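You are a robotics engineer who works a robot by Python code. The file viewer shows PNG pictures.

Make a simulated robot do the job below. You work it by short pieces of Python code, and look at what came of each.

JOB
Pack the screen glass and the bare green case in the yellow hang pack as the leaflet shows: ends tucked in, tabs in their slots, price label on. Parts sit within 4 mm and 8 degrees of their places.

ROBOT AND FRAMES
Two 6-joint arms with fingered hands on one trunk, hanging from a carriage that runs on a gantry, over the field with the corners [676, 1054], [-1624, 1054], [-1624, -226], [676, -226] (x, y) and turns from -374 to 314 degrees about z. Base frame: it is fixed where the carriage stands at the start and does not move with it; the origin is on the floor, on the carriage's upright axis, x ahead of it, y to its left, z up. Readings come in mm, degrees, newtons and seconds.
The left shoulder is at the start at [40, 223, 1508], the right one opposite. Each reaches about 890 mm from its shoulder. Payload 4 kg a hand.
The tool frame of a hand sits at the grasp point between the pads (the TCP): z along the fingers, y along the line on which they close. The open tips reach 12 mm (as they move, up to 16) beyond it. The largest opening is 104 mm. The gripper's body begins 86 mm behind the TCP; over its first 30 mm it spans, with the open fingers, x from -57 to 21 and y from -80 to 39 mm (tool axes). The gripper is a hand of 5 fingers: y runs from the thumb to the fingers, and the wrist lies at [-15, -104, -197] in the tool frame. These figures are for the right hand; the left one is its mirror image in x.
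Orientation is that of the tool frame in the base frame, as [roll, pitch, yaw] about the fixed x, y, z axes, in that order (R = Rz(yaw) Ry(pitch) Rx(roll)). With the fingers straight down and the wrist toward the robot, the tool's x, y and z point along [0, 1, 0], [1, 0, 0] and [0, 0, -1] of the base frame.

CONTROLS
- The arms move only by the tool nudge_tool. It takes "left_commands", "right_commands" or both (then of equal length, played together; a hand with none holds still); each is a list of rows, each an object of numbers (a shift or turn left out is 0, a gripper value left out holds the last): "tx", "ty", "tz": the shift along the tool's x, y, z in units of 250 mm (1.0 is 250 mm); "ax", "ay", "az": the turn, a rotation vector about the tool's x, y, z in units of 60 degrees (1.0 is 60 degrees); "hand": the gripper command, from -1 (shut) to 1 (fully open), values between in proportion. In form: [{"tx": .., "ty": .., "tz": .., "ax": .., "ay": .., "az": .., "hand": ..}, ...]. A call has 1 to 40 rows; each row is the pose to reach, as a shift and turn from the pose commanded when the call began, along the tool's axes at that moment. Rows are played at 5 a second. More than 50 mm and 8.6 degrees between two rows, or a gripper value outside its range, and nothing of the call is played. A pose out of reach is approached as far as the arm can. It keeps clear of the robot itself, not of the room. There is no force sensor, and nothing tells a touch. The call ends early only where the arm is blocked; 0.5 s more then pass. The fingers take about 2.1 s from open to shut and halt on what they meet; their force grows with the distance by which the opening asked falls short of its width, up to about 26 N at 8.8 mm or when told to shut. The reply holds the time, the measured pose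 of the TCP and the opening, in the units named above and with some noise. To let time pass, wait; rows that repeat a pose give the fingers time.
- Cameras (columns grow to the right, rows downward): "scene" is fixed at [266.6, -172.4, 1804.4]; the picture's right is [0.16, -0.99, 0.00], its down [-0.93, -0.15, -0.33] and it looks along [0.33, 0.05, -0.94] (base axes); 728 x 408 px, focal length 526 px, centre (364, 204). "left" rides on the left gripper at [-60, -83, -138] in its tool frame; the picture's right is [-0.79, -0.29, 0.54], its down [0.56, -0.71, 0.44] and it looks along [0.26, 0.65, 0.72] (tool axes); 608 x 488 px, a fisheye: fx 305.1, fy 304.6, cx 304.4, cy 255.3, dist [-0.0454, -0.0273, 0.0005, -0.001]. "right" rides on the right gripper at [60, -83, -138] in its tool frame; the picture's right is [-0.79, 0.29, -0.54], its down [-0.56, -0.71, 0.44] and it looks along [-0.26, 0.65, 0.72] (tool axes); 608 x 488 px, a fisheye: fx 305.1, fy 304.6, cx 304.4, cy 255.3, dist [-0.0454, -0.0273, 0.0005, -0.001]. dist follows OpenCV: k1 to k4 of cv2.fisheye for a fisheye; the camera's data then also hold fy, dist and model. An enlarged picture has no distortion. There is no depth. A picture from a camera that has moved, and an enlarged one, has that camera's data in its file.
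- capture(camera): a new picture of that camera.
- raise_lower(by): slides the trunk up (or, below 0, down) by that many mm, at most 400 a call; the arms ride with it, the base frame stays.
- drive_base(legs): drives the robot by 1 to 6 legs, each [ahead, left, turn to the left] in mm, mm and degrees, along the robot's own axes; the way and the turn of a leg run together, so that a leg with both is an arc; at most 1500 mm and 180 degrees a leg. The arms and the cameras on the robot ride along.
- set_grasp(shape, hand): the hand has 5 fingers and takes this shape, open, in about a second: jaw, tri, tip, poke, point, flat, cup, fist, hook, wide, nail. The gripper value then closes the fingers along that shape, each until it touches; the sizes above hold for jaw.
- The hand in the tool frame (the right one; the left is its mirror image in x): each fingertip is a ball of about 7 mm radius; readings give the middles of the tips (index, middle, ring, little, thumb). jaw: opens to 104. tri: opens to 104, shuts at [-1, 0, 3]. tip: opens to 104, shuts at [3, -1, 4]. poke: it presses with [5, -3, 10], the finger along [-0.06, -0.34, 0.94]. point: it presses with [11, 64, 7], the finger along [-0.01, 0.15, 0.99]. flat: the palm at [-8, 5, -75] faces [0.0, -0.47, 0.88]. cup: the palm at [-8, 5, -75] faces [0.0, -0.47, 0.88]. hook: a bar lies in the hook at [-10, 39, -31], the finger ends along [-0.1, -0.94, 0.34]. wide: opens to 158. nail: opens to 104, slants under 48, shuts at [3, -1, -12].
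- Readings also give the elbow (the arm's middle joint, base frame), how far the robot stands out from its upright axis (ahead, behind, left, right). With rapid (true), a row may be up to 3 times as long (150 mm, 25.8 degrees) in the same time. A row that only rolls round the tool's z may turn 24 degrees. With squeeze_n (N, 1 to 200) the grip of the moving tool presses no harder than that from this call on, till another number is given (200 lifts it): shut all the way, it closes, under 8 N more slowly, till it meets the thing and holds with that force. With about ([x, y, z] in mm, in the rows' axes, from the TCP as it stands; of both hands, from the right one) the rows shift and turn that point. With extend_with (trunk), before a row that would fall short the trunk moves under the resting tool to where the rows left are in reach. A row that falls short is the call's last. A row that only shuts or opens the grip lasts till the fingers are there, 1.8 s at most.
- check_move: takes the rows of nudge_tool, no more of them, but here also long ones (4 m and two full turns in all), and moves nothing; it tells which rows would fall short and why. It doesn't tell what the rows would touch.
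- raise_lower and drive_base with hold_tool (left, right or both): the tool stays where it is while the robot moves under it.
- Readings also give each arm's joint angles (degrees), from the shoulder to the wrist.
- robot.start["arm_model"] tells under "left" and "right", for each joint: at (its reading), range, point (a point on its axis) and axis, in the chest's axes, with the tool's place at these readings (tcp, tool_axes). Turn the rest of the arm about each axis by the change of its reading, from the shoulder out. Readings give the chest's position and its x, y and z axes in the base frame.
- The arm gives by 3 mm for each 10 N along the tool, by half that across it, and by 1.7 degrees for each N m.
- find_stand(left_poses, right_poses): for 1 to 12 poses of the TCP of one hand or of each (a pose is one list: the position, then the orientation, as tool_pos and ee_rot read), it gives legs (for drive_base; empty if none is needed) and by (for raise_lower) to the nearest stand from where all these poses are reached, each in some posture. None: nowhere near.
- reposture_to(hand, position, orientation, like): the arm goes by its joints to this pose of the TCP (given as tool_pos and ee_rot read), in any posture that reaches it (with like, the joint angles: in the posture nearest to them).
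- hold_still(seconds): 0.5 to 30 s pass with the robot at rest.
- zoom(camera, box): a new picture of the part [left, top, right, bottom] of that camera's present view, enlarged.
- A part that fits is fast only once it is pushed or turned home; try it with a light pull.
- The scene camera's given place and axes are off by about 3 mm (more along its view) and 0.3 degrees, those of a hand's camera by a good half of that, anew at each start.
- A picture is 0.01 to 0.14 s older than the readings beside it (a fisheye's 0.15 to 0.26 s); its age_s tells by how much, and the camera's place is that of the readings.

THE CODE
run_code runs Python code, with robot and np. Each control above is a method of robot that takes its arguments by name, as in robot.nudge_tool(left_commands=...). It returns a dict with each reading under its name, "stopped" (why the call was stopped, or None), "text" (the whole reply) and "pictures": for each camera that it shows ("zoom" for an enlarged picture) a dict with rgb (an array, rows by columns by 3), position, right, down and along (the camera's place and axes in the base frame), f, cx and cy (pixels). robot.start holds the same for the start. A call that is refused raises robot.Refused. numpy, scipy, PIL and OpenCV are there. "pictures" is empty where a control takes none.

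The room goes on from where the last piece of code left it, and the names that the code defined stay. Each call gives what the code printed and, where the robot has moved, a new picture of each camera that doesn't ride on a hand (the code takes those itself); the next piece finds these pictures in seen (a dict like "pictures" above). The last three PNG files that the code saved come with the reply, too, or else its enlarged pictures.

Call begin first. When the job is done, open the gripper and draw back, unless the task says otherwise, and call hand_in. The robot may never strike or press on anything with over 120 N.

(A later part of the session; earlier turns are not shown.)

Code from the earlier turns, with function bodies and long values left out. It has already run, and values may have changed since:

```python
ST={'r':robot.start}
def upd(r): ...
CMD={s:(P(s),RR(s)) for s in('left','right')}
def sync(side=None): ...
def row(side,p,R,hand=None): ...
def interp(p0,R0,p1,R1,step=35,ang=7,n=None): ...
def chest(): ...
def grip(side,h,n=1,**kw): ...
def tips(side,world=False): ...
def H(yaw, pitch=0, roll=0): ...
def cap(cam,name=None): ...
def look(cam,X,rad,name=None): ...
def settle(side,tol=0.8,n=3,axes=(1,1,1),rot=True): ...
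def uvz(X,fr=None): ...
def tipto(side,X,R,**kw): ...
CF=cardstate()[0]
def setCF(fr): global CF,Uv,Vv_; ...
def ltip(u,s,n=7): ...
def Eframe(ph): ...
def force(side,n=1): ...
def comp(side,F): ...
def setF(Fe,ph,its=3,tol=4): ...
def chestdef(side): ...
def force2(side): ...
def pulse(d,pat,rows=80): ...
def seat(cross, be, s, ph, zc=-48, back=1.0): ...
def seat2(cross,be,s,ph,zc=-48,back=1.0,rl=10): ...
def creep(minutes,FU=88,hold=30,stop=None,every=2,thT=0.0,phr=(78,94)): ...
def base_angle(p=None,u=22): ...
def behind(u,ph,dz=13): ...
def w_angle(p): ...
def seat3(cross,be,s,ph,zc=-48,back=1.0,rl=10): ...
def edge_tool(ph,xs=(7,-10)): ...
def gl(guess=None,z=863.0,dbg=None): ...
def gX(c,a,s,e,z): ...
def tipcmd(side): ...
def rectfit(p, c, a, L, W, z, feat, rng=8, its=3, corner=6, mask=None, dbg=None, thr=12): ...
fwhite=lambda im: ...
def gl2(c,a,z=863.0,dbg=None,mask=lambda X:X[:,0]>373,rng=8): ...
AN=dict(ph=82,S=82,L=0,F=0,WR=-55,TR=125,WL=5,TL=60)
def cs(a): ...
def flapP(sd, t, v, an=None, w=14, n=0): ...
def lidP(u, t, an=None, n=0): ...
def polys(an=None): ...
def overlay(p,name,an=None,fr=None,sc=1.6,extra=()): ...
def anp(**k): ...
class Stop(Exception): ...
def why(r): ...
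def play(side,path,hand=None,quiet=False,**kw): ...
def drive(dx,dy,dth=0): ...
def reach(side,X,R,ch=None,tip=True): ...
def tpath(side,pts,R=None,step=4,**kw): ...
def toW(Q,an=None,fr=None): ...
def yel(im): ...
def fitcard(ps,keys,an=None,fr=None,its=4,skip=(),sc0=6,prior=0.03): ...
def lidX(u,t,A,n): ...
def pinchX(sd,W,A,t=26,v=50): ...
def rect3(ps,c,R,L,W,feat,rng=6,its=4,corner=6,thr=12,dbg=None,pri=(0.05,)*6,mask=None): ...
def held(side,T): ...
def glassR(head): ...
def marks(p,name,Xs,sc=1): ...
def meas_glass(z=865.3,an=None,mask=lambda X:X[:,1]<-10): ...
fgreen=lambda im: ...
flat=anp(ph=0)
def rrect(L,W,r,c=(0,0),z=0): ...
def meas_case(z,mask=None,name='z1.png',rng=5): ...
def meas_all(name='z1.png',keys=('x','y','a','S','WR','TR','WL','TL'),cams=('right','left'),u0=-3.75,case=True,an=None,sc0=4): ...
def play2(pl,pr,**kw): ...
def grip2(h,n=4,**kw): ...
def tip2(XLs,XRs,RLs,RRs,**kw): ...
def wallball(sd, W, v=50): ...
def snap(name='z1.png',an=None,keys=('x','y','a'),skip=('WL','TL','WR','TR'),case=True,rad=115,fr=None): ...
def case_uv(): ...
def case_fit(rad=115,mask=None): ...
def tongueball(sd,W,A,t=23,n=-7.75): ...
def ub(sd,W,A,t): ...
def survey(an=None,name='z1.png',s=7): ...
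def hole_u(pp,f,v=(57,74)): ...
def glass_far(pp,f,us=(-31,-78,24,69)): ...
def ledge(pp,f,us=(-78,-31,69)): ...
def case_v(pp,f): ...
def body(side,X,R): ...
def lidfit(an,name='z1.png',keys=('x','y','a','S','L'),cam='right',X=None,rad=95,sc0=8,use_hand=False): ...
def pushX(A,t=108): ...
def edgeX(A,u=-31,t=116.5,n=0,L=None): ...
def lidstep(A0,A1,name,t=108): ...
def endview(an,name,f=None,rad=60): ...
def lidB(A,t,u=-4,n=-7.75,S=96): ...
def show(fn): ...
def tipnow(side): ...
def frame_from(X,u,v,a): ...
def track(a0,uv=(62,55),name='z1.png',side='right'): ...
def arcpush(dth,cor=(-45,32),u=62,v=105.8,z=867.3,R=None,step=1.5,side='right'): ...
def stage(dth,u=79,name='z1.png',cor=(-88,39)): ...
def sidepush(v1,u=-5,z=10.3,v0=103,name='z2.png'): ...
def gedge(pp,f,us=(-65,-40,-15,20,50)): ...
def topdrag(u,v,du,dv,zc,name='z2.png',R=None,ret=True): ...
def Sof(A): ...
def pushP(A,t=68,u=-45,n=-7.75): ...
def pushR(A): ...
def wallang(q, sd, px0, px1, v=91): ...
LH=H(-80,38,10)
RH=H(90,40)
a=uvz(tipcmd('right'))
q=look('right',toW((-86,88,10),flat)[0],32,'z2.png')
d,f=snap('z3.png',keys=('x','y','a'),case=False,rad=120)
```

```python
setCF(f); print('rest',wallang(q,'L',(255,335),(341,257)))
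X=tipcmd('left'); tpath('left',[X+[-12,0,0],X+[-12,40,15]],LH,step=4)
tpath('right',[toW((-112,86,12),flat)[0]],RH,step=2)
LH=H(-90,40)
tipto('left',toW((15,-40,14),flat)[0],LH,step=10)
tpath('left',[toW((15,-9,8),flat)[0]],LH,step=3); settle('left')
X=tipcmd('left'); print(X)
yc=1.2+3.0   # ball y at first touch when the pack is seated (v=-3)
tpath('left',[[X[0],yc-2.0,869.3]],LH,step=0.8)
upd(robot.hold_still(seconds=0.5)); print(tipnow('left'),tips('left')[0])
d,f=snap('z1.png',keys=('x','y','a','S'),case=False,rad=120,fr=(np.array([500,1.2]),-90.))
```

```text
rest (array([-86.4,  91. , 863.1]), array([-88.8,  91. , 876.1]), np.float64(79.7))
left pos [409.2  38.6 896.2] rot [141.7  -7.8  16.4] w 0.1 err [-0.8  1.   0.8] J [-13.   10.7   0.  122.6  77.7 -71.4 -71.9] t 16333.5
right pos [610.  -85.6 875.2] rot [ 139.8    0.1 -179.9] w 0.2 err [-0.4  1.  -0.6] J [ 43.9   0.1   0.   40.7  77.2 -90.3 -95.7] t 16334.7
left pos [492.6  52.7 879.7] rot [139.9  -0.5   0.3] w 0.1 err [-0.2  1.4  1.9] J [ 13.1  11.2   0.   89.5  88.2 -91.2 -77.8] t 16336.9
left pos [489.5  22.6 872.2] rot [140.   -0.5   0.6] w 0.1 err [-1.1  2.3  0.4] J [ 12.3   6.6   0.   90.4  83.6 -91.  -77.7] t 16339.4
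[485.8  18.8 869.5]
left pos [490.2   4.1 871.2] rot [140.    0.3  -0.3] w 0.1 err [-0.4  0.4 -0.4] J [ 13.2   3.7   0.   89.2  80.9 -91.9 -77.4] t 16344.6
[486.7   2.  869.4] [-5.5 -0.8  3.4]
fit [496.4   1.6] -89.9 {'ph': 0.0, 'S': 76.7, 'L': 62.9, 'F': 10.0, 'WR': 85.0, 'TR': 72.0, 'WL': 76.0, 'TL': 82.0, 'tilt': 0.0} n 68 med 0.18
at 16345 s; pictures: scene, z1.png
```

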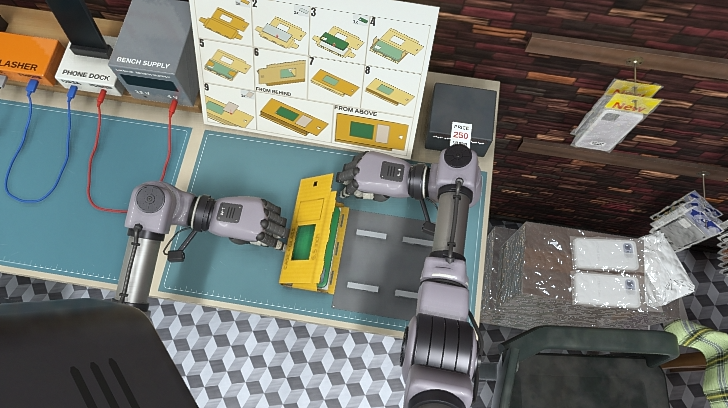

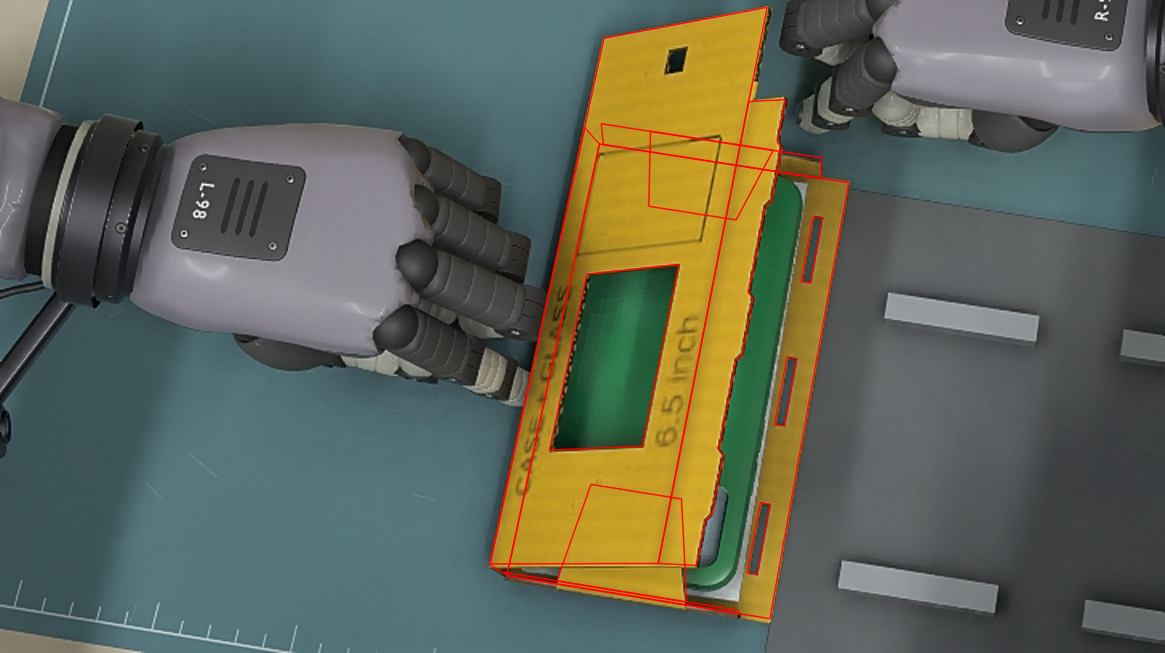

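```python
setCF(f)
tpath('right',[toW((-99,82,11.5),flat)[0]],RH,step=1.5); settle('right')
X=tipcmd('left'); tpath('left',[X+[0,-2.2,0]],LH,step=0.6)
tpath('right',[toW((-91,82,11.5),flat)[0]],RH,step=0.7)
upd(robot.hold_still(seconds=0.5)); print(uvz(tipnow('right')),tips('right')[0],tips('left')[0])
q=look('right',toW((-86,88,10),flat)[0],32,'z2.png')
d,f=snap('z3.png',keys=('x','y','a','S'),an=anp(S=85),case=False,rad=120)
```

```text
right pos [600.2 -79.8 875.6] rot [ 139.8    0.1 -179.9] w 0.2 err [-0.1  2.   0.3] J [ 40.   -0.3   0.   48.   76.9 -90.8 -92.3] t 16347.4
left pos [490.8   3.  871.9] rot [140.    0.3  -0.3] w 0.1 err [0.2 1.5 0.3] J [ 13.3   3.5   0.   89.1  80.7 -91.9 -77.4] t 16349.8
right pos [593.6 -82.8 876. ] rot [ 139.9    0.  -179.8] w 0.2 err [ 1.3 -1.   0.7] J [ 37.4   0.1   0.   52.5  77.2 -91.4 -90.5] t 16352.4
[-92.2  83.  873.6] [ 4.7 -0.7  3. ] [-5.6 -1.1  3.3]
fit [496.4  -0.1] -89.89 {'ph': 0.0, 'S': 76.2, 'L': 62.9, 'F': 10.0, 'WR': 85.0, 'TR': 72.0, 'WL': 76.0, 'TL': 82.0, 'tilt': 0.0} n 54 med 0.15
at 16353 s; pictures: scene, z2.png, z3.png
```

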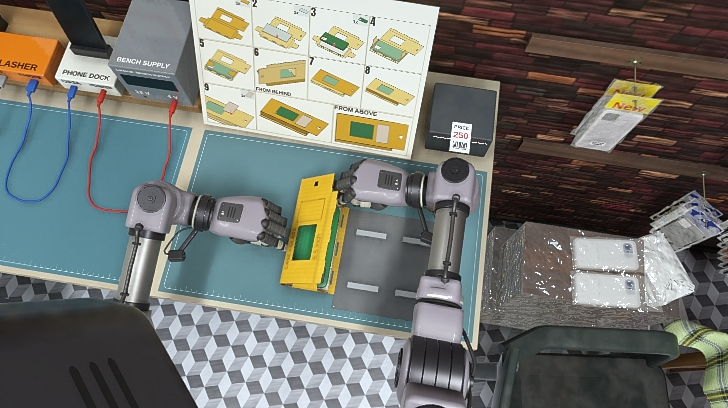

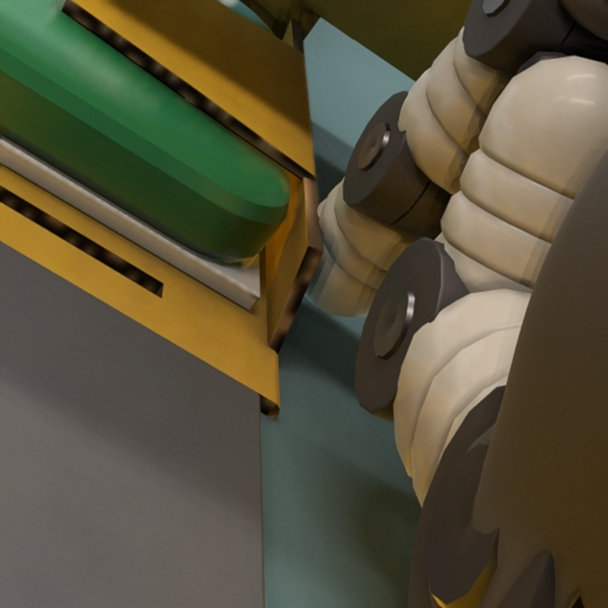

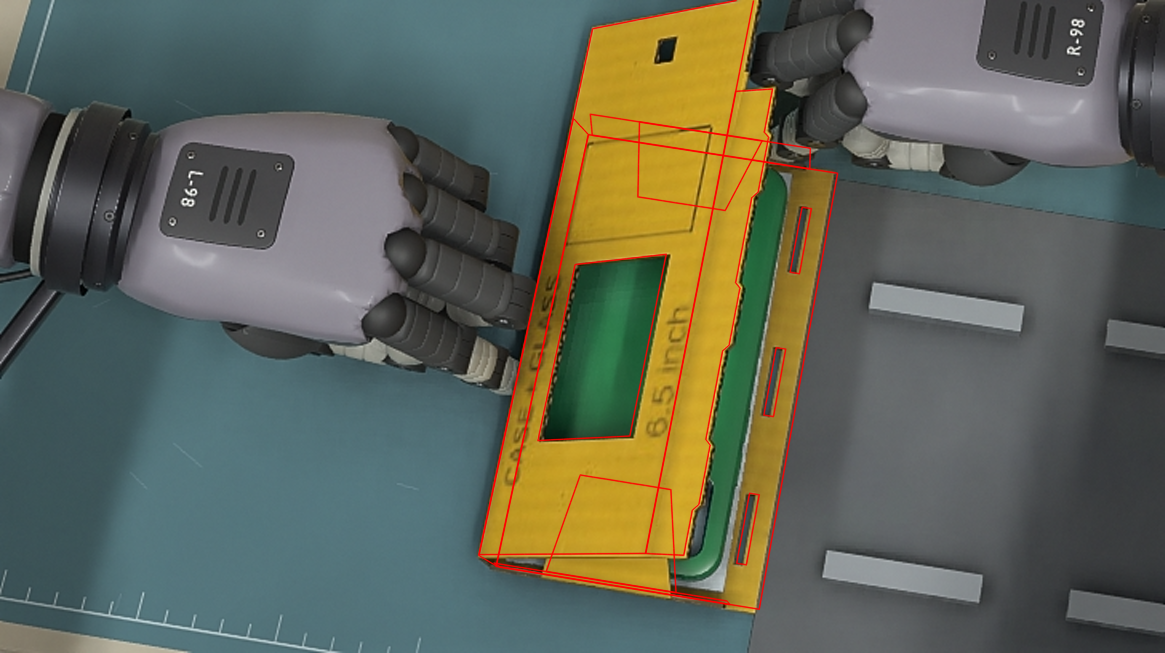

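```python
print('bent',wallang(q,'L',(272,347),(314,249)))
upd(robot.hold_still(seconds=1.0))
tpath('right',[toW((-106,83,11.5),flat)[0]],RH,step=0.8)
X=tipcmd('left'); tpath('left',[X+[0,10,0]],LH,step=0.8); tpath('left',[X+[0,60,30]],LH,step=6)
upd(robot.hold_still(seconds=0.5))
q=look('right',toW((-86,88,10),flat)[0],32,'z2.png')
d,f=snap('z1.png',keys=('x','y','a','S','L'),an=anp(S=73),case=False,rad=120); setCF(f)
d,f=survey(name='z3.png'); print(ledge(survey.p,f),case_v(survey.p,f))
```

```text
bent (array([-85.5,  91. , 863.6]), array([-82.4,  91. , 875.8]), np.float64(104.4))
right pos [605.8 -84.1 875.2] rot [ 139.9    0.  -179.8] w 0.2 err [-1.6 -1.3 -0.1] J [ 42.    0.2   0.   44.3  77.2 -90.7 -94. ] t 16357.9
left pos [491.4   9.9 872.1] rot [140.    0.3  -0.4] w 0.1 err [ 0.8 -1.6  0.5] J [ 13.3   4.7   0.   89.1  81.8 -92.  -77.3] t 16361.0
left pos [491.6  61.5 903. ] rot [140.1   0.3  -0.4] w 0.1 err [ 1.  -0.   1.4] J [ 13.5  13.2   0.   92.9  90.4 -92.1 -73.4] t 16363.5
fit [496.    0.3] -89.97 {'ph': 0.0, 'S': 65.5, 'L': 61.7, 'F': 10.0, 'WR': 85.0, 'TR': 72.0, 'WL': 76.0, 'TL': 82.0, 'tilt': 0.0} n 68 med 0.12
fit [496.5   5.4] -90.04 {'ph': 0.0, 'S': 85.1, 'L': 62.9, 'F': 10.0, 'WR': 85.0, 'TR': 72.0, 'WL': 76.0, 'TL': 82.0, 'tilt': 0.0} n 51 med 0.13
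case v 53.3 ang 0.43
[np.float64(85.4), np.float64(86.4), np.float64(88.1)] (np.float64(47.4), np.float64(-0.22))
at 16364 s; pictures: scene, z2.png, z1.png, z3.png
```

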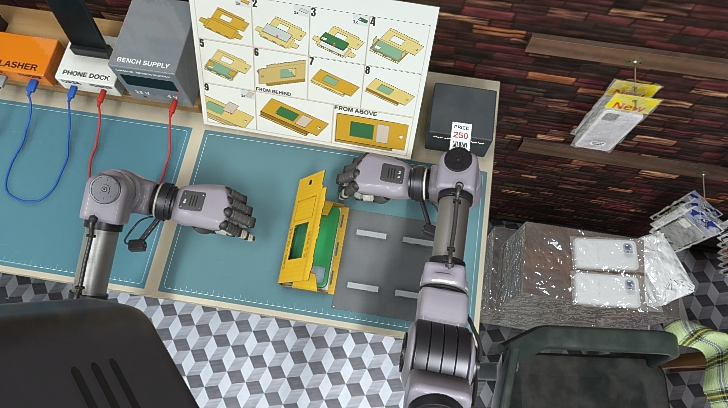

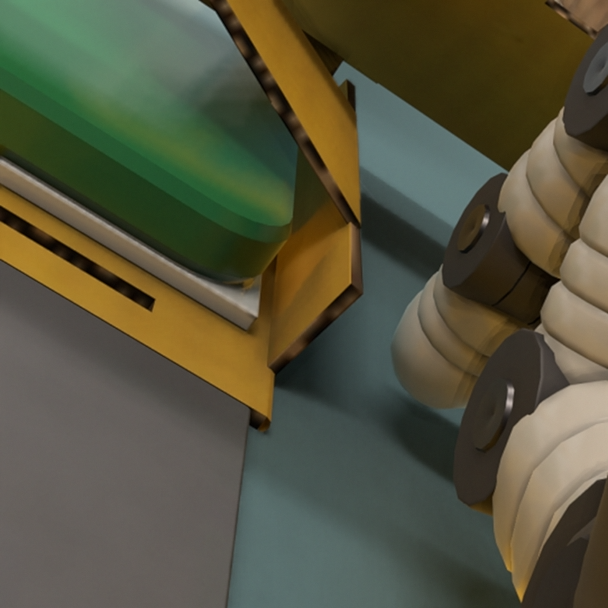

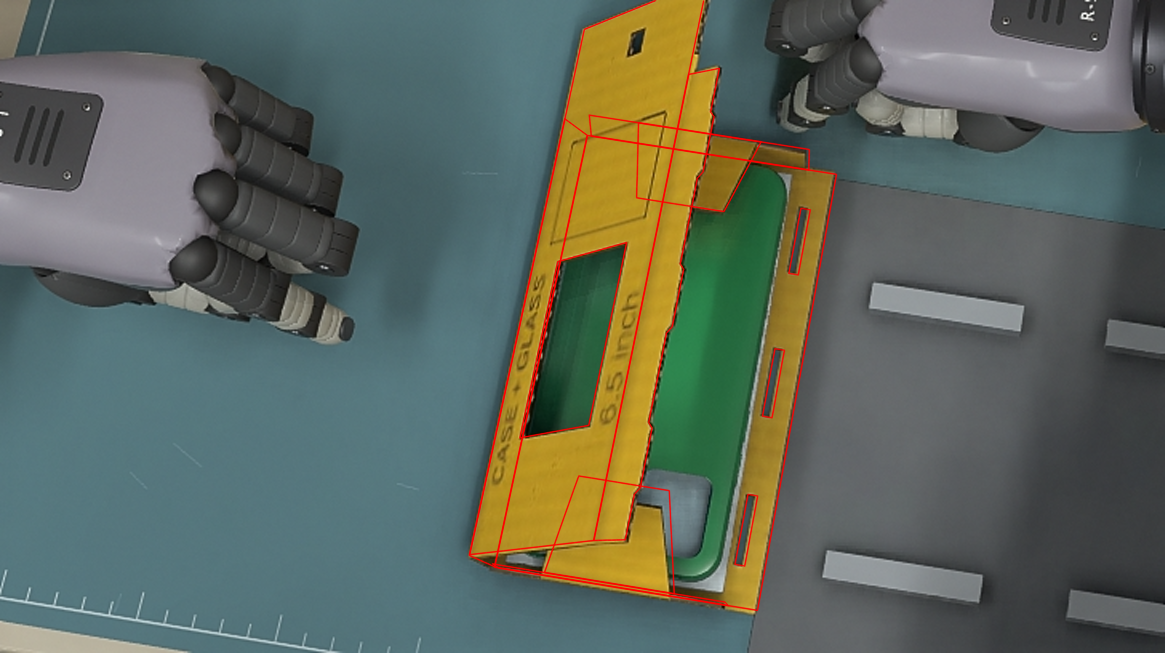

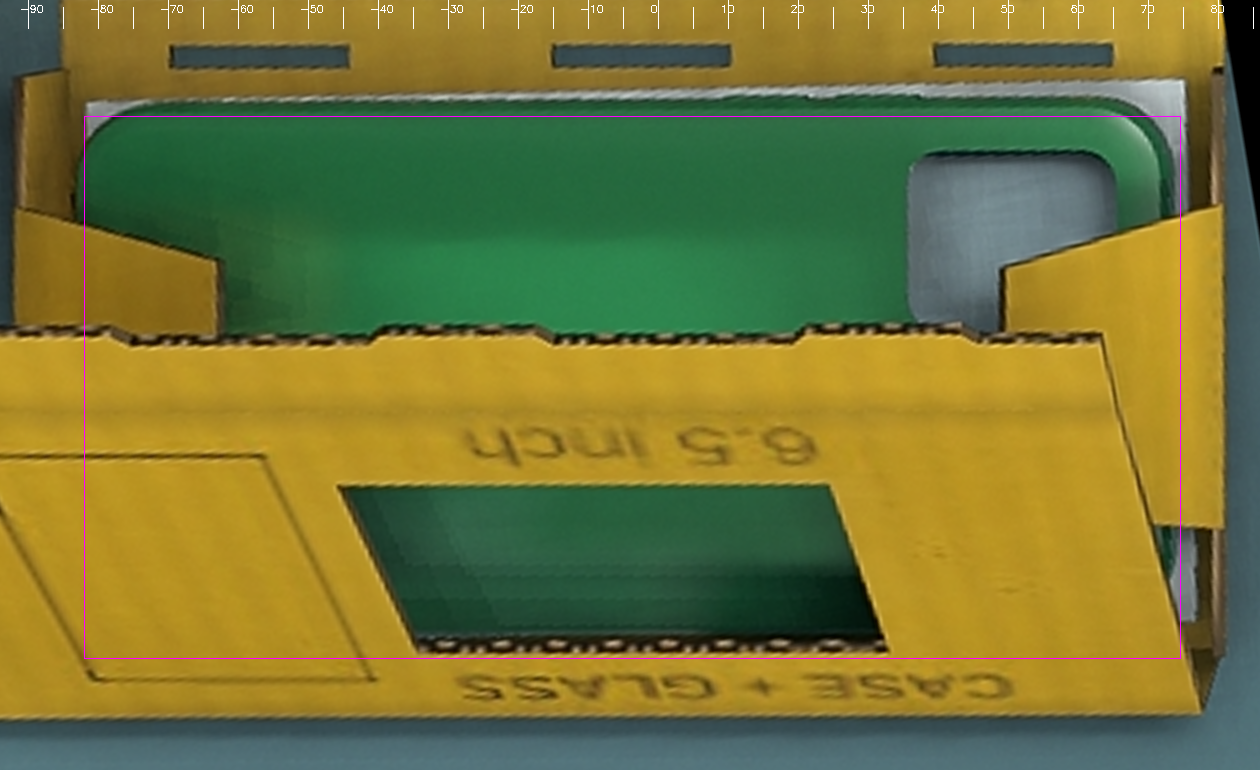

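```python
print('rest',wallang(q,'L',(275,368),(357,290)))
setCF((np.array([496.1,0.6]),-90.0))
tpath('right',[toW((-106,130,25),flat)[0]],RH,step=6)
RH=H(90,38); tipto('right',[580,-190,900],RH,step=12)
def Sof(A): return min(93,66+(A-127)*0.55)
def pushP(A,t=72,u=-45,n=-7.75): return lidB(A,t,u,n=n,S=Sof(A))
def pushR(A): return H(-90,np.interp(A,[125,180],[43,39]))
tipto('left',pushP(127,n=-40),pushR(127),step=12)
tpath('left',[(pushP(127,n=-12),pushR(127))],step=4); settle('left')
tpath('left',[(pushP(A),pushR(A)) for A in list(np.arange(127,180,5))+[181,183]],step=1.3)
upd(robot.hold_still(seconds=0.5)); print(tips('left')[0],uvz(tipnow('left')))
q=look('right',toW((-4,80,12),flat)[0],100,'z2.png')
d,f=snap('z1.png',keys=('x','y','a','S','F'),an=anp(S=93,L=87,F=10,WR=90,TR=90,WL=80,TL=100),case=False,rad=120)
```

```text
rest (array([-86.2,  91. , 862.2]), array([-88.2,  91. , 874.7]), np.float64(80.8))
right pos [ 608.  -133.7  889.4] rot [ 139.9    0.  -179.8] w 0.2 err [ 1.1 -2.8  0.6] J [ 42.2   4.9   0.   46.3  80.6 -94.4 -92.5] t 16366.5
right pos [ 585.8 -193.1  904. ] rot [ 141.9   -0.1 -179.6] w 0.2 err [ 1.  -1.7  1.7] J [ 36.4  11.4   0.   59.4  85.1 -98.9 -85.8] t 16368.2
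left pos [546.2  -0.9 947.5] rot [137.5   0.1  -0.5] w 0.1 err [ 0.3 -1.4  0.3] J [ 23.4   4.1   0.   86.6  84.  -93.1 -70. ] t 16370.4
left pos [545.6 -22.3 930.4] rot [137.4   0.1  -0.5] w 0.1 err [-0.3 -0.4  0.1] J [ 23.3   0.9   0.   84.   80.7 -92.5 -72.9] t 16372.1
left pos [545.  -63.3 885.5] rot [140.8   0.3   0.3] w 0.1 err [-0.9 -1.7  0.4] J [ 23.1  -5.6   0.   78.   70.7 -90.  -78.1] t 16386.3
[-4.6 -7.   0.1] [-45.   65.9 885.5]
fit [495.5   1.1] -90.24 {'ph': 0.0, 'S': 91.5, 'L': 87.0, 'F': 2.8, 'WR': 90.0, 'TR': 90.0, 'WL': 80.0, 'TL': 100.0, 'tilt': 0.0} n 57 med 0.21
at 16387 s; pictures: scene, z2.png, z1.png
```

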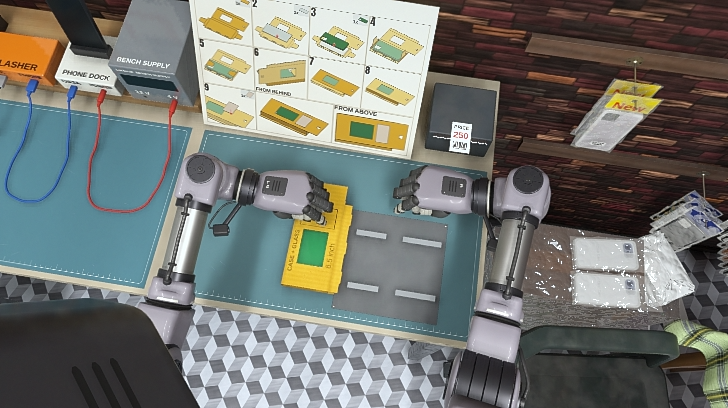

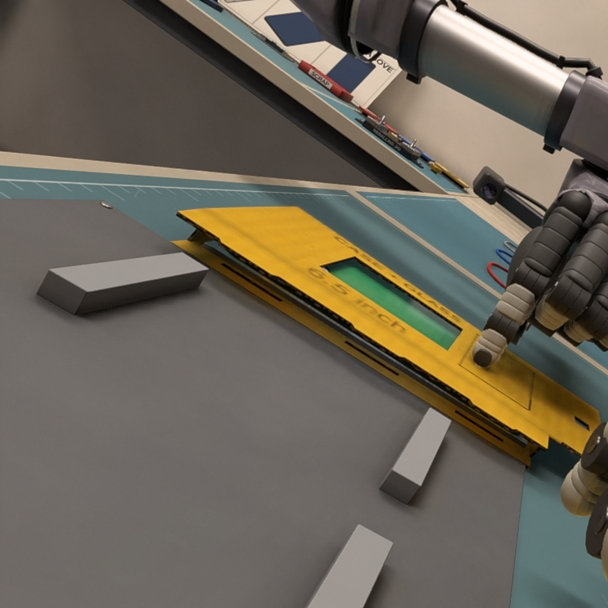

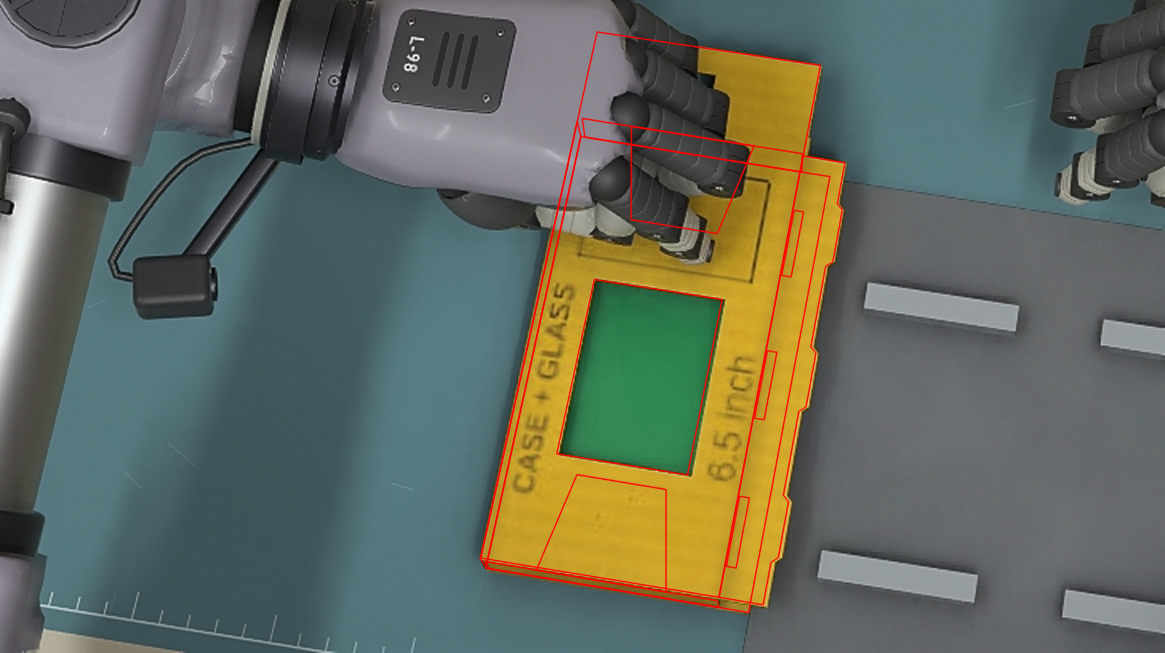

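```python
setCF((np.array([495.7,0.8]),-90.15))
RH=H(90,34)
X=toW((-1,104.5,32),flat)[0]; print(reach('right',X,RH),body('right',toW((-1,104.5,9.5),flat)[0],RH))
tipto('right',toW((-1,125,40),flat)[0],RH,step=12)
tpath('right',[X],RH,step=4); settle('right',tol=0.6)
tpath('right',[toW((-1,104.5,16),flat)[0]],RH,step=1.0)
upd(robot.hold_still(seconds=0.5)); print(uvz(tipnow('right')),tips('right')[0],tips('left')[0])
q=look('right',toW((40,98,10),flat)[0],50,'z1.png')
tpath('right',[toW((-1,104,10.0),flat)[0]],RH,step=0.7)
upd(robot.hold_still(seconds=0.5)); print(uvz(tipnow('right')),tips('right')[0],tips('left')[0])
q=look('right',toW((40,98,10),flat)[0],50,'z2.png')
d,f=snap('z3.png',keys=('x','y','a','S','F'),an=anp(S=91,L=89,F=55,WR=90,TR=90,WL=80,TL=100),case=False,rad=120)
```

```text
([17, 1, 0, 92, 74, -97, -72], 0.0) {'cam': [441.0, -251.0, 941.0], 'thumbbase': [481.0, -199.0, 914.0], 'thumb': [495.0, -148.0, 893.0], 'wrist': [516.0, -301.0, 979.0], 'little': [558.0, -122.0, 934.0], 'knuck': [511.0, -102.0, 923.0]}
right pos [ 501.8 -129.6  904.1] rot [146.1  -0.2 180. ] w 0.2 err [ 0.6 -4.1  0.2] J [ 17.1   5.1   0.   93.   77.5 -97.4 -71. ] t 16388.9
right pos [ 500.3 -105.7  896.9] rot [ 146.    -0.2 -179.9] w 0.2 err [-0.9 -0.7  1. ] J [ 16.8   1.5   0.   92.5  73.9 -97.4 -71.9] t 16390.4
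right pos [ 501.7 -107.4  882.4] rot [ 146.    -0.1 -180. ] w 0.2 err [ 0.5 -2.4  2.5] J [ 16.9   1.5   0.   89.8  73.6 -96.7 -74.4] t 16396.0
[ -1.5 106.8 879.9] [4.1 0.  2.7] [-5.  -7.4  0.3]
right pos [ 502.9 -106.2  877.2] rot [ 145.9   -0.3 -180. ] w 0.2 err [ 1.7 -1.7  3.3] J [ 17.1   1.4   0.   88.4  73.5 -96.4 -75.4] t 16398.9
[ -2.7 105.2 874.9] [ 4.9 -3.3  1.1] [-5.  -7.4  0.3]
fit [495.6   2. ] -90.08 {'ph': 0.0, 'S': 89.6, 'L': 89.0, 'F': 30.8, 'WR': 90.0, 'TR': 90.0, 'WL': 80.0, 'TL': 100.0, 'tilt': 0.0} n 55 med 0.14
at 16399 s; pictures: scene, z1.png, z2.png, z3.png
```

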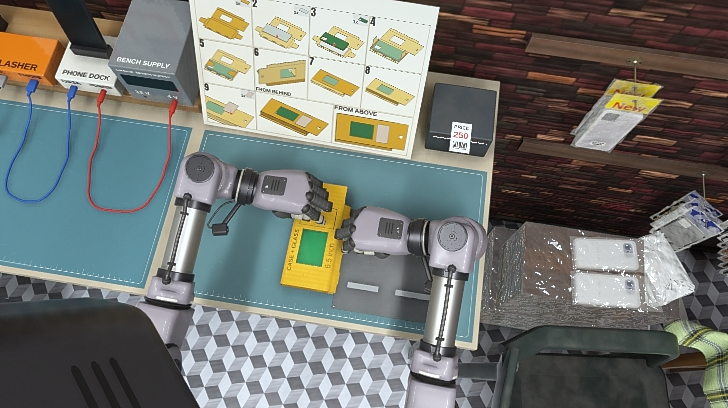

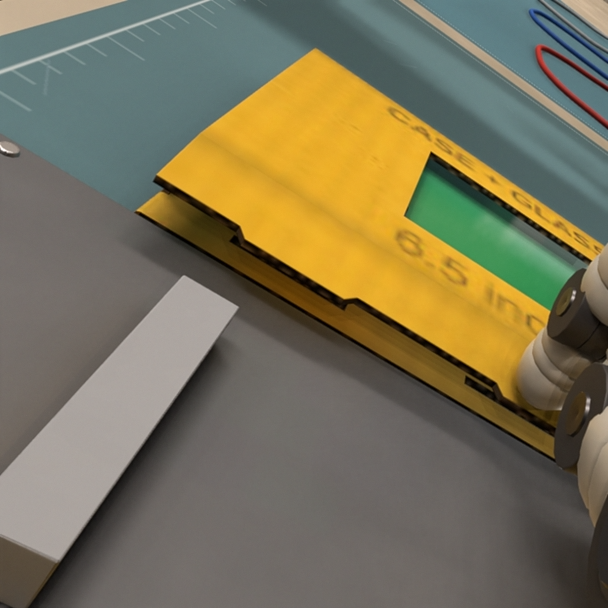

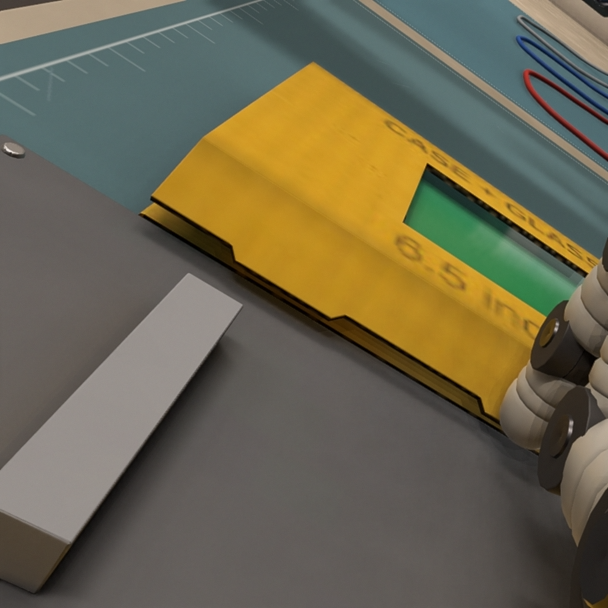

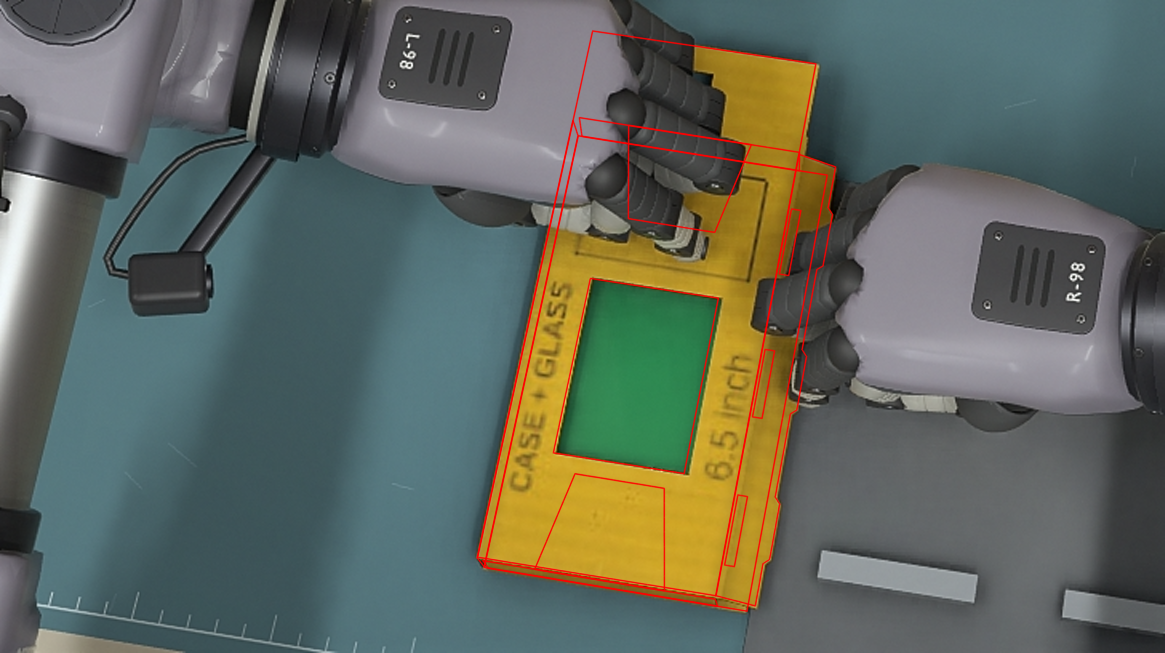

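```python
setCF(f)
tpath('right',[toW((-1,101.5,6.5),flat)[0]],RH,step=0.6)
upd(robot.hold_still(seconds=0.5)); print(uvz(tipnow('right')),tips('right')[0],tips('left')[0])
q=look('right',toW((55,98,8),flat)[0],35,'z2.png')
d,f=snap('z3.png',keys=('x','y','a','S','F'),an=anp(S=90,L=90,F=50,WR=90,TR=90,WL=80,TL=100),case=False,rad=120)
```

```text
right pos [ 502.  -103.   872.2] rot [ 146.    -0.2 -180. ] w 0.2 err [ 0.7 -2.2  1.8] J [ 16.9   0.9   0.   88.   72.7 -96.2 -76.1] t 16401.7
[ -1.7 103.4 870. ] [ 5.  -9.9 -2. ] [-4.7 -7.   0.2]
fit [496.5   2.3] -90.7 {'ph': 0.0, 'S': 88.2, 'L': 90.0, 'F': 30.8, 'WR': 90.0, 'TR': 90.0, 'WL': 80.0, 'TL': 100.0, 'tilt': 0.0} n 53 med 0.18
at 16402 s; pictures: scene, z2.png, z3.png
```

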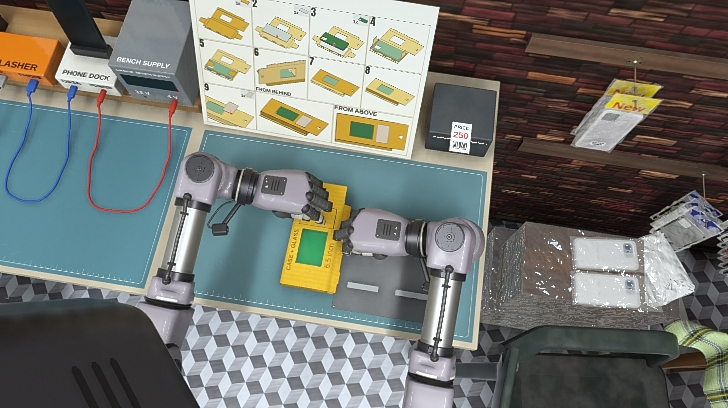

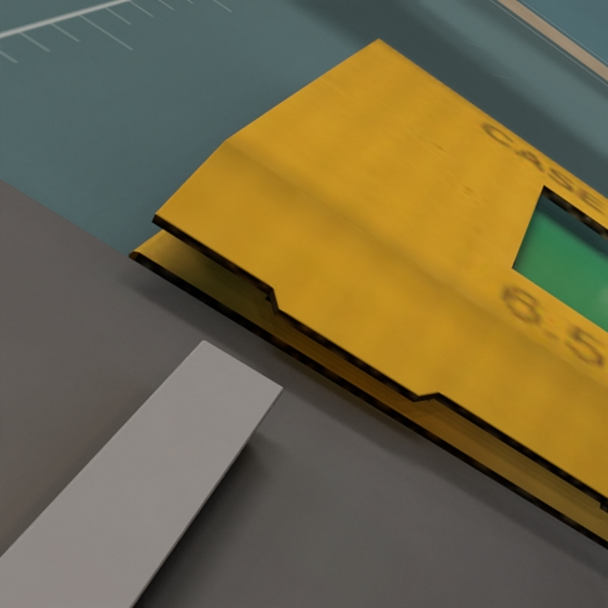

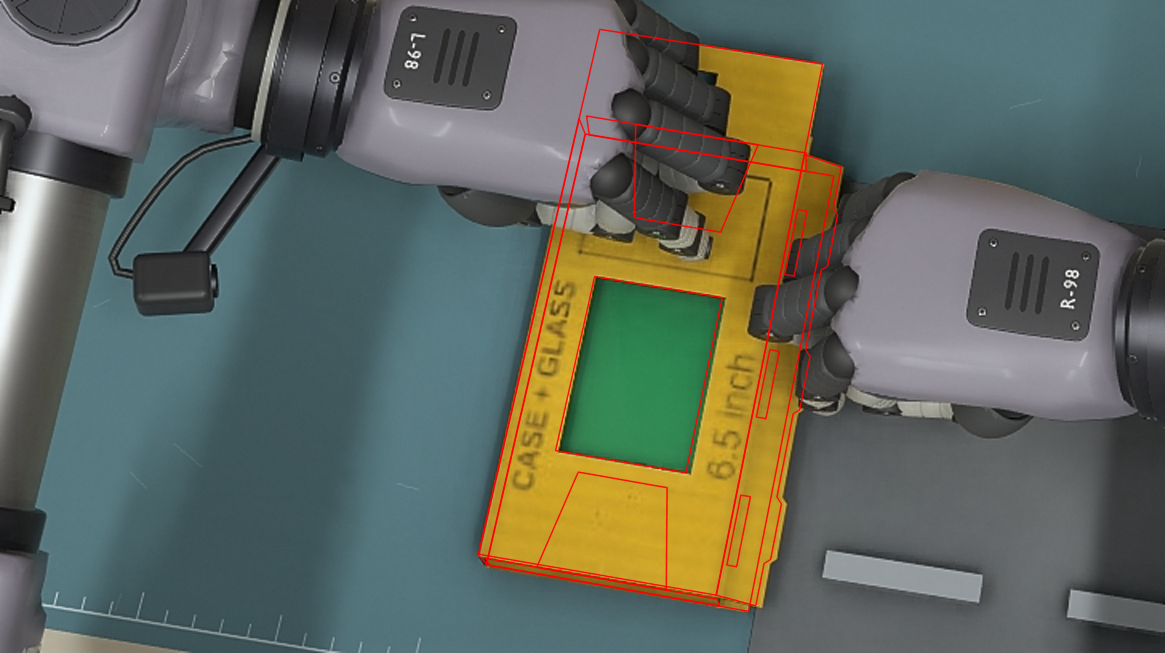

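```python
tpath('right',[toW((-1,108,12),flat)[0],toW((-1,112,30),flat)[0]],RH,step=1.5)
tipto('right',toW((20,170,50),flat)[0],RH,step=10)
c,Rc=chest(); print(c)
for dx,dy,dz in ((0,0,0),(0,-30,0),(0,-45,0),(-40,-35,0),(0,-35,60),(-30,-30,50)):
    ch=(c+[dx,dy,dz],Rc)
    print((dx,dy,dz),reach('left',toW((-40,50.5,12),flat)[0],H(-90,0),ch,tip=False),reach('right',toW((58,78,23),flat)[0],H(90,42,0),ch),reach('right',toW((58,78,23),flat)[0],H(90,48,0),ch))
def chk(side,p,R):
    p0,R0=CMD[side]; r=robot.check_move(**{side+'_commands':[row(side,p,R)]}); return r['text'][:300]
print(chk('left',toW((-40,50.5,12),flat)[0],H(-90,0)))
```

```text
right pos [ 502.2 -112.8  892.2] rot [146.   -0.2 179.9] w 0.2 err [ 0.9 -1.5 -1.7] J [ 17.1   2.5   0.   91.5  74.8 -97.2 -72.5] t 16406.4
right pos [ 480.3 -170.8  915.2] rot [ 146.1   -0.2 -179.5] w 0.2 err [ 0.1 -1.6  1.3] J [ 14.3  13.    0.   97.9  85.8 -97.  -69. ] t 16408.3
[  32.9  -40.1 1306.2]
(0, 0, 0) ([25, -23, 0, 83, 17, -103, -75], 2.7) ([6, 1, 0, 100, 80, -94, -75], 0.0) ([6, 3, 0, 95, 88, -92, -78], 0.0)
(0, -30, 0) ([24, -20, 0, 86, 19, -105, -75], 0.0) ([6, -5, 0, 99, 75, -95, -75], 0.0) ([6, -2, 0, 96, 83, -93, -78], 0.0)
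(0, -45, 0) ([24, -18, 0, 87, 21, -106, -75], 0.0) ([6, -7, 0, 99, 72, -95, -75], 0.0) ([6, -5, 0, 95, 81, -93, -78], 0.0)
(-40, -35, 0) ([31, -17, 0, 76, 23, -101, -75], 0.0) ([13, -5, 0, 91, 75, -94, -77], 0.0) ([13, -3, 0, 87, 82, -92, -80], 0.0)
(0, -35, 60) ([23, -17, 0, 78, 21, -96, -79], 0.0) ([7, -5, 0, 87, 74, -92, -86], 0.0) ([8, -3, 0, 82, 82, -91, -90], 0.0)
(-30, -30, 50) ([29, -16, 0, 71, 22, -94, -78], 0.0) ([12, -4, 0, 83, 75, -92, -85], 0.0) ([13, -2, 0, 77, 83, -91, -89], 0.0)
left hand would fall short: row 1 (row 1: the arm would meet the robot's body; short by 11.0 mm and 21.0 degrees; another posture of the arm reaches the last pose; with extend_with the robot looks for a place from which the rows are in reach)
left fingertips at the last pose, as now bent (base frame
at 16408 s; pictures: scene
```

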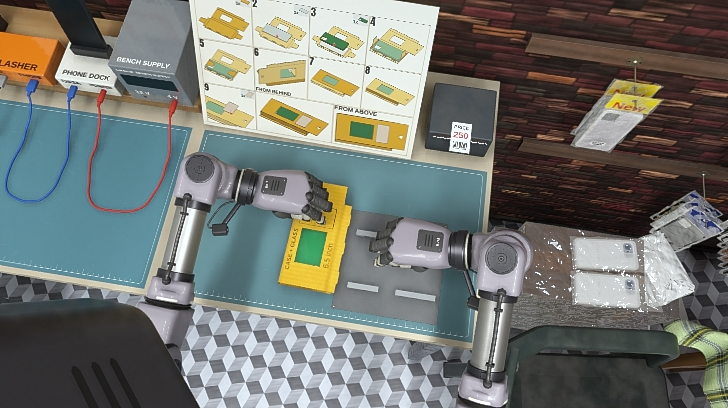

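```python
setCF((np.array([496.,1.5]),-90.4))
tpath('left',[(pushP(A),pushR(A)) for A in (181,176,170,164,158,152,146,140,134,128,122)],step=1.3)
tpath('left',[(pushP(120,n=-40)+[0,30,10],pushR(130))],step=6)
tipto('left',[520,175,1000],H(-90,20),step=20)
tipto('right',[540,-160,960],H(90,30),step=20)
drive(0,-105,0)
upd(robot.set_grasp(shape='jaw',hand='left')); sync('left')
for h in (1.0,0.9,0.8,0.7,0.6):
    grip('left',h,3); print(h,ST['r']['left_grip_width'],tips('left').round(1).tolist())
d,f=snap('z1.png',keys=('x','y','a','S','L','F'),an=anp(S=70,L=63,F=18,WR=82,TR=72,WL=80,TL=82),case=False,rad=120)
```

```text
left pos [547.  -18.5 928.4] rot [136.9   0.1   0.2] w 0.1 err [ 1.4  1.1 -1.2] J [ 22.6   1.6   0.   84.4  81.6 -91.5 -72.9] t 16419.1
left pos [544.4  41.2 956.2] rot [137.3   0.1   0.3] w 0.1 err [-1.5  0.8 -0.1] J [ 22.9  10.3   0.   88.   90.1 -92.5 -69.1] t 16422.0
left pos [ 522.9  174.7 1001.8] rot [159.9   0.3   0.5] w 0.1 err [-1.9 -0.9 -0.8] J [  24.3   27.1    0.   102.3   88.6 -102.2  -55.6] t 16424.0
right pos [ 545.3 -160.6  963.6] rot [ 150.2   -0.1 -179.6] w 0.2 err [0.5 0.5 1.1] J [  27.5    8.2    0.    90.4   78.3 -102.   -64.4] t 16425.5
['robot x, y, heading: [28.9, -140.1, -1.4]', 'chest position: [30.1, -142.7, 1305.6]'] []
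left pos [ 519.4   73.2 1000.9] rot [159.9   0.3   0.5] w 0.1 err [0. 0. 0.] J [  24.3   27.1    0.   102.3   88.7 -102.2  -55.7] t 16427.1
right pos [ 543.6 -264.4  964.8] rot [ 150.1   -0.1 -179.5] w 0.2 err [0. 0. 0.] J [  27.4    8.3    0.    90.5   78.3 -101.9  -64.5] t 16427.1
1.0 96.5 [[-10.8, 57.8, 3.6], [10.2, 59.2, 4.0], [30.8, 58.8, 0.3], [55.3, 55.3, -18.3], [0.3, -60.9, 0.6]]
0.9 96.9 [[-10.8, 54.9, 3.6], [9.9, 57.0, 4.0], [31.1, 55.9, 0.0], [54.1, 52.3, -17.8], [-0.1, -56.7, 2.1]]
0.8 94.3 [[-9.9, 48.8, 6.0], [10.2, 54.5, 3.8], [31.3, 54.2, 0.6], [53.9, 51.0, -16.1], [-0.3, -54.7, 2.5]]
0.7 88.3 [[-10.4, 52.3, 4.5], [10.2, 51.3, 3.8], [29.2, 52.6, 0.2], [52.7, 45.9, -14.0], [0.4, -52.5, 3.3]]
0.6 81.3 [[-10.7, 49.4, 3.9], [10.5, 49.0, 3.9], [29.6, 49.8, -0.4], [52.7, 45.9, -14.0], [0.6, -48.8, 3.6]]
fit [497.8   5.3] -91.44 {'ph': 0.0, 'S': 70.2, 'L': 69.9, 'F': 13.6, 'WR': 82.0, 'TR': 72.0, 'WL': 80.0, 'TL': 82.0, 'tilt': 0.0} n 88 med 0.16
at 16433 s; pictures: scene, z1.png
```

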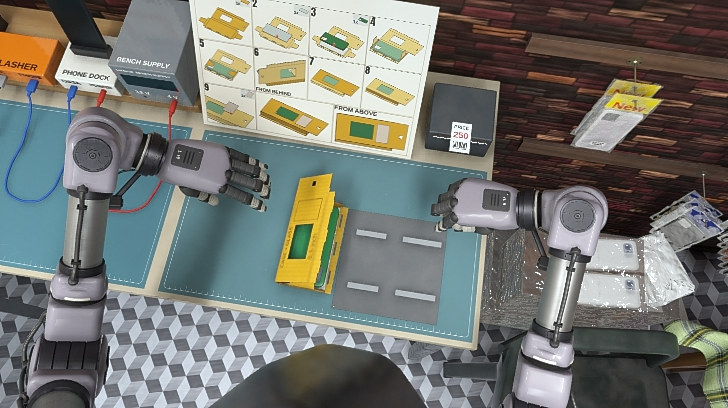

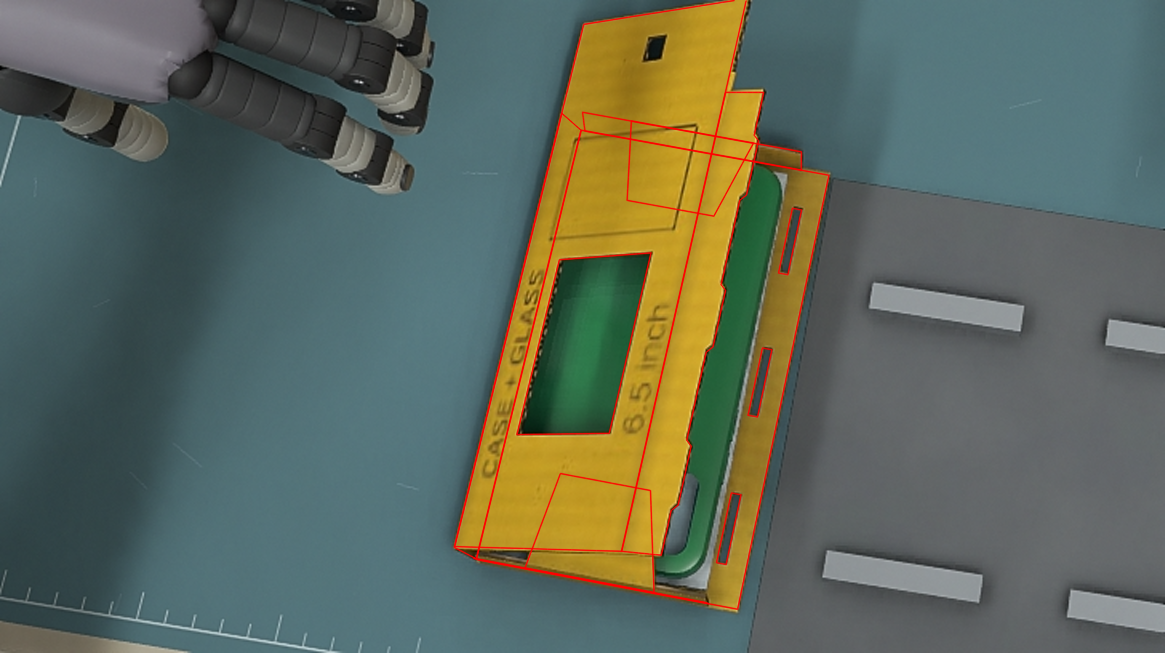

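```python
setCF(f); AN.update(d)
F0=(np.array(CF[0]),CF[1]); F1=(np.array([497.5,0.8]),-90.0)
grip('left',0.95,3); grip('left',0.74,4,squeeze_n=15); tt=tips('left'); print(tt.round(1).tolist())
FB=np.array([0,52.7,4.0])   # middle of index and middle fingertip, tool frame
def ballA(A,F=14,l=9,w=1.0,u=0,n=-7.5):
    S=min(92,70+(A-140)*0.55); fr=(F0[0]*(1-w)+F1[0]*w,F0[1]*(1-w)+F1[1]*w)
    return toW(lidP(u,101+l,anp(S=S,L=A-S,F=F),n),flat,fr)[0]
LH=H(-90,0)
def fpath(pts,step=1.5,R=None,**kw):
    R=LH if R is None else R
    p0,R0=CMD['left']; path=[]
    for X in pts:
        p1=np.array(X)-R.apply(FB); path+=interp(p0,R0,p1,R,step,5); p0,R0=p1,R
    return play('left',path,**kw)
print(chk('left',ballA(180)-LH.apply(FB)+[0,0,-12],LH)[:150])
fpath([ballA(140,w=0)+[0,15,45]],step=12); fpath([ballA(140,w=0,n=-14)],step=4); settle('left')
upd(robot.hold_still(seconds=0.5))
q=look('right',toW((0,70,60),flat)[0],90,'z2.png'); q2=cap('left','z3.png')
```

```text
[[-10.4, 51.4, 5.0], [10.2, 52.9, 4.4], [31.5, 53.3, 0.5], [54.5, 48.8, -15.5], [-0.2, -53.0, 2.9]]
every row is in reach
left fingertips at the last pose, as now bent (base frame): [[489.0, -101.0, 870.0], [509.0, -102.0, 871.0], [530.0, -102.0, 875
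left pos [506.   31.2 994. ] rot [171.8   0.    0.3] w 92.3 err [0. 0. 0.] J [  24.4   12.8    0.   111.    67.6 -115.3  -51. ] t 16441.1
Traceback (most recent call last):
  File "code334", line 16, in <module>
    fpath([ballA(140,w=0)+[0,15,45]],step=12); fpath([ballA(140,w=0,n=-14)],step=4); settle('left')
    ~~~~~^^^^^^^^^^^^^^^^^^^^^^^^^^^^^^^^^^^^
  File "code334", line 14, in fpath
    return play('left',path,**kw)
  File "code204", line 10, in play
    sync(side); status(side); raise Stop(str(why(r)))
                              ^^^^^^^^^^^^^^^^^^^^^^^
Stop: ['left hand out of reach, approached as far as the arm can: row 5 (row 5: joint 5 at its end (1 is at the shoulder); short by 8.0 mm and 2.0 degrees)']
at 16441 s; pictures: scene
```

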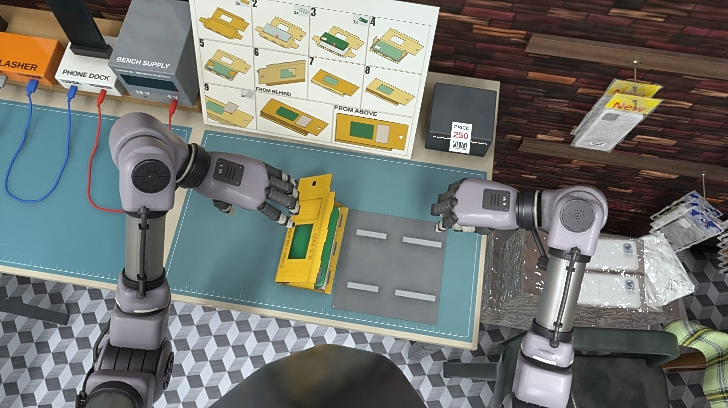

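```python
upd(robot.raise_lower(by=60)); sync()
def RA(A): return H(-90,np.interp(A,[140,172],[14,0]))
for A in (140,150,160,170,180): print(A,reach('left',ballA(A)-RA(A).apply(FB),RA(A),tip=False))
def fpath(pts,step=1.5,**kw):
    p0,R0=CMD['left']; path=[]
    for q in pts:
        X,R=q if isinstance(q,tuple) else (q,LH)
        p1=np.array(X)-R.apply(FB); path+=interp(p0,R0,p1,R,step,3); p0,R0=p1,R
    return play('left',path,**kw)
fpath([(ballA(140,w=0)+[0,10,40],RA(140))],step=12); fpath([(ballA(140,w=0,n=-14),RA(140))],step=4); settle('left')
tipto('right',[565,-215,905],H(90,36),step=12)
upd(robot.hold_still(seconds=0.5))
q=look('right',toW((0,50,60),flat)[0],110,'z2.png'); q2=cap('left','z3.png')
```

```text
140 ([16, 4, 0, 99, 58, -104, -69], 0.0)
150 ([16, 0, 0, 99, 49, -106, -71], 0.0)
160 ([17, -5, 0, 97, 39, -107, -73], 0.0)
170 ([17, -9, 0, 95, 31, -107, -76], 0.0)
180 ([16, -10, 0, 93, 28, -105, -78], 0.0)
left pos [495.8  -2.5 970.2] rot [166.   -0.3   0.1] w 92.3 err [-0.3  1.  -2.9] J [  16.6    8.1    0.   104.7   63.  -106.2  -63.1] t 16444.5
left pos [495.6 -10.6 938.2] rot [166.   -0.3   0.2] w 92.3 err [-0.5  0.1 -0.8] J [  15.6    5.9    0.   100.3   59.4 -103.9  -68.2] t 16446.6
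right pos [ 569.2 -217.   907. ] rot [ 144.1   -0.1 -179.9] w 0.2 err [-0.6 -0.7 -0.4] J [ 32.6   2.1   0.   58.2  74.7 -92.8 -89.8] t 16449.2
at 16450 s; pictures: scene, z2.png, z3.png
```

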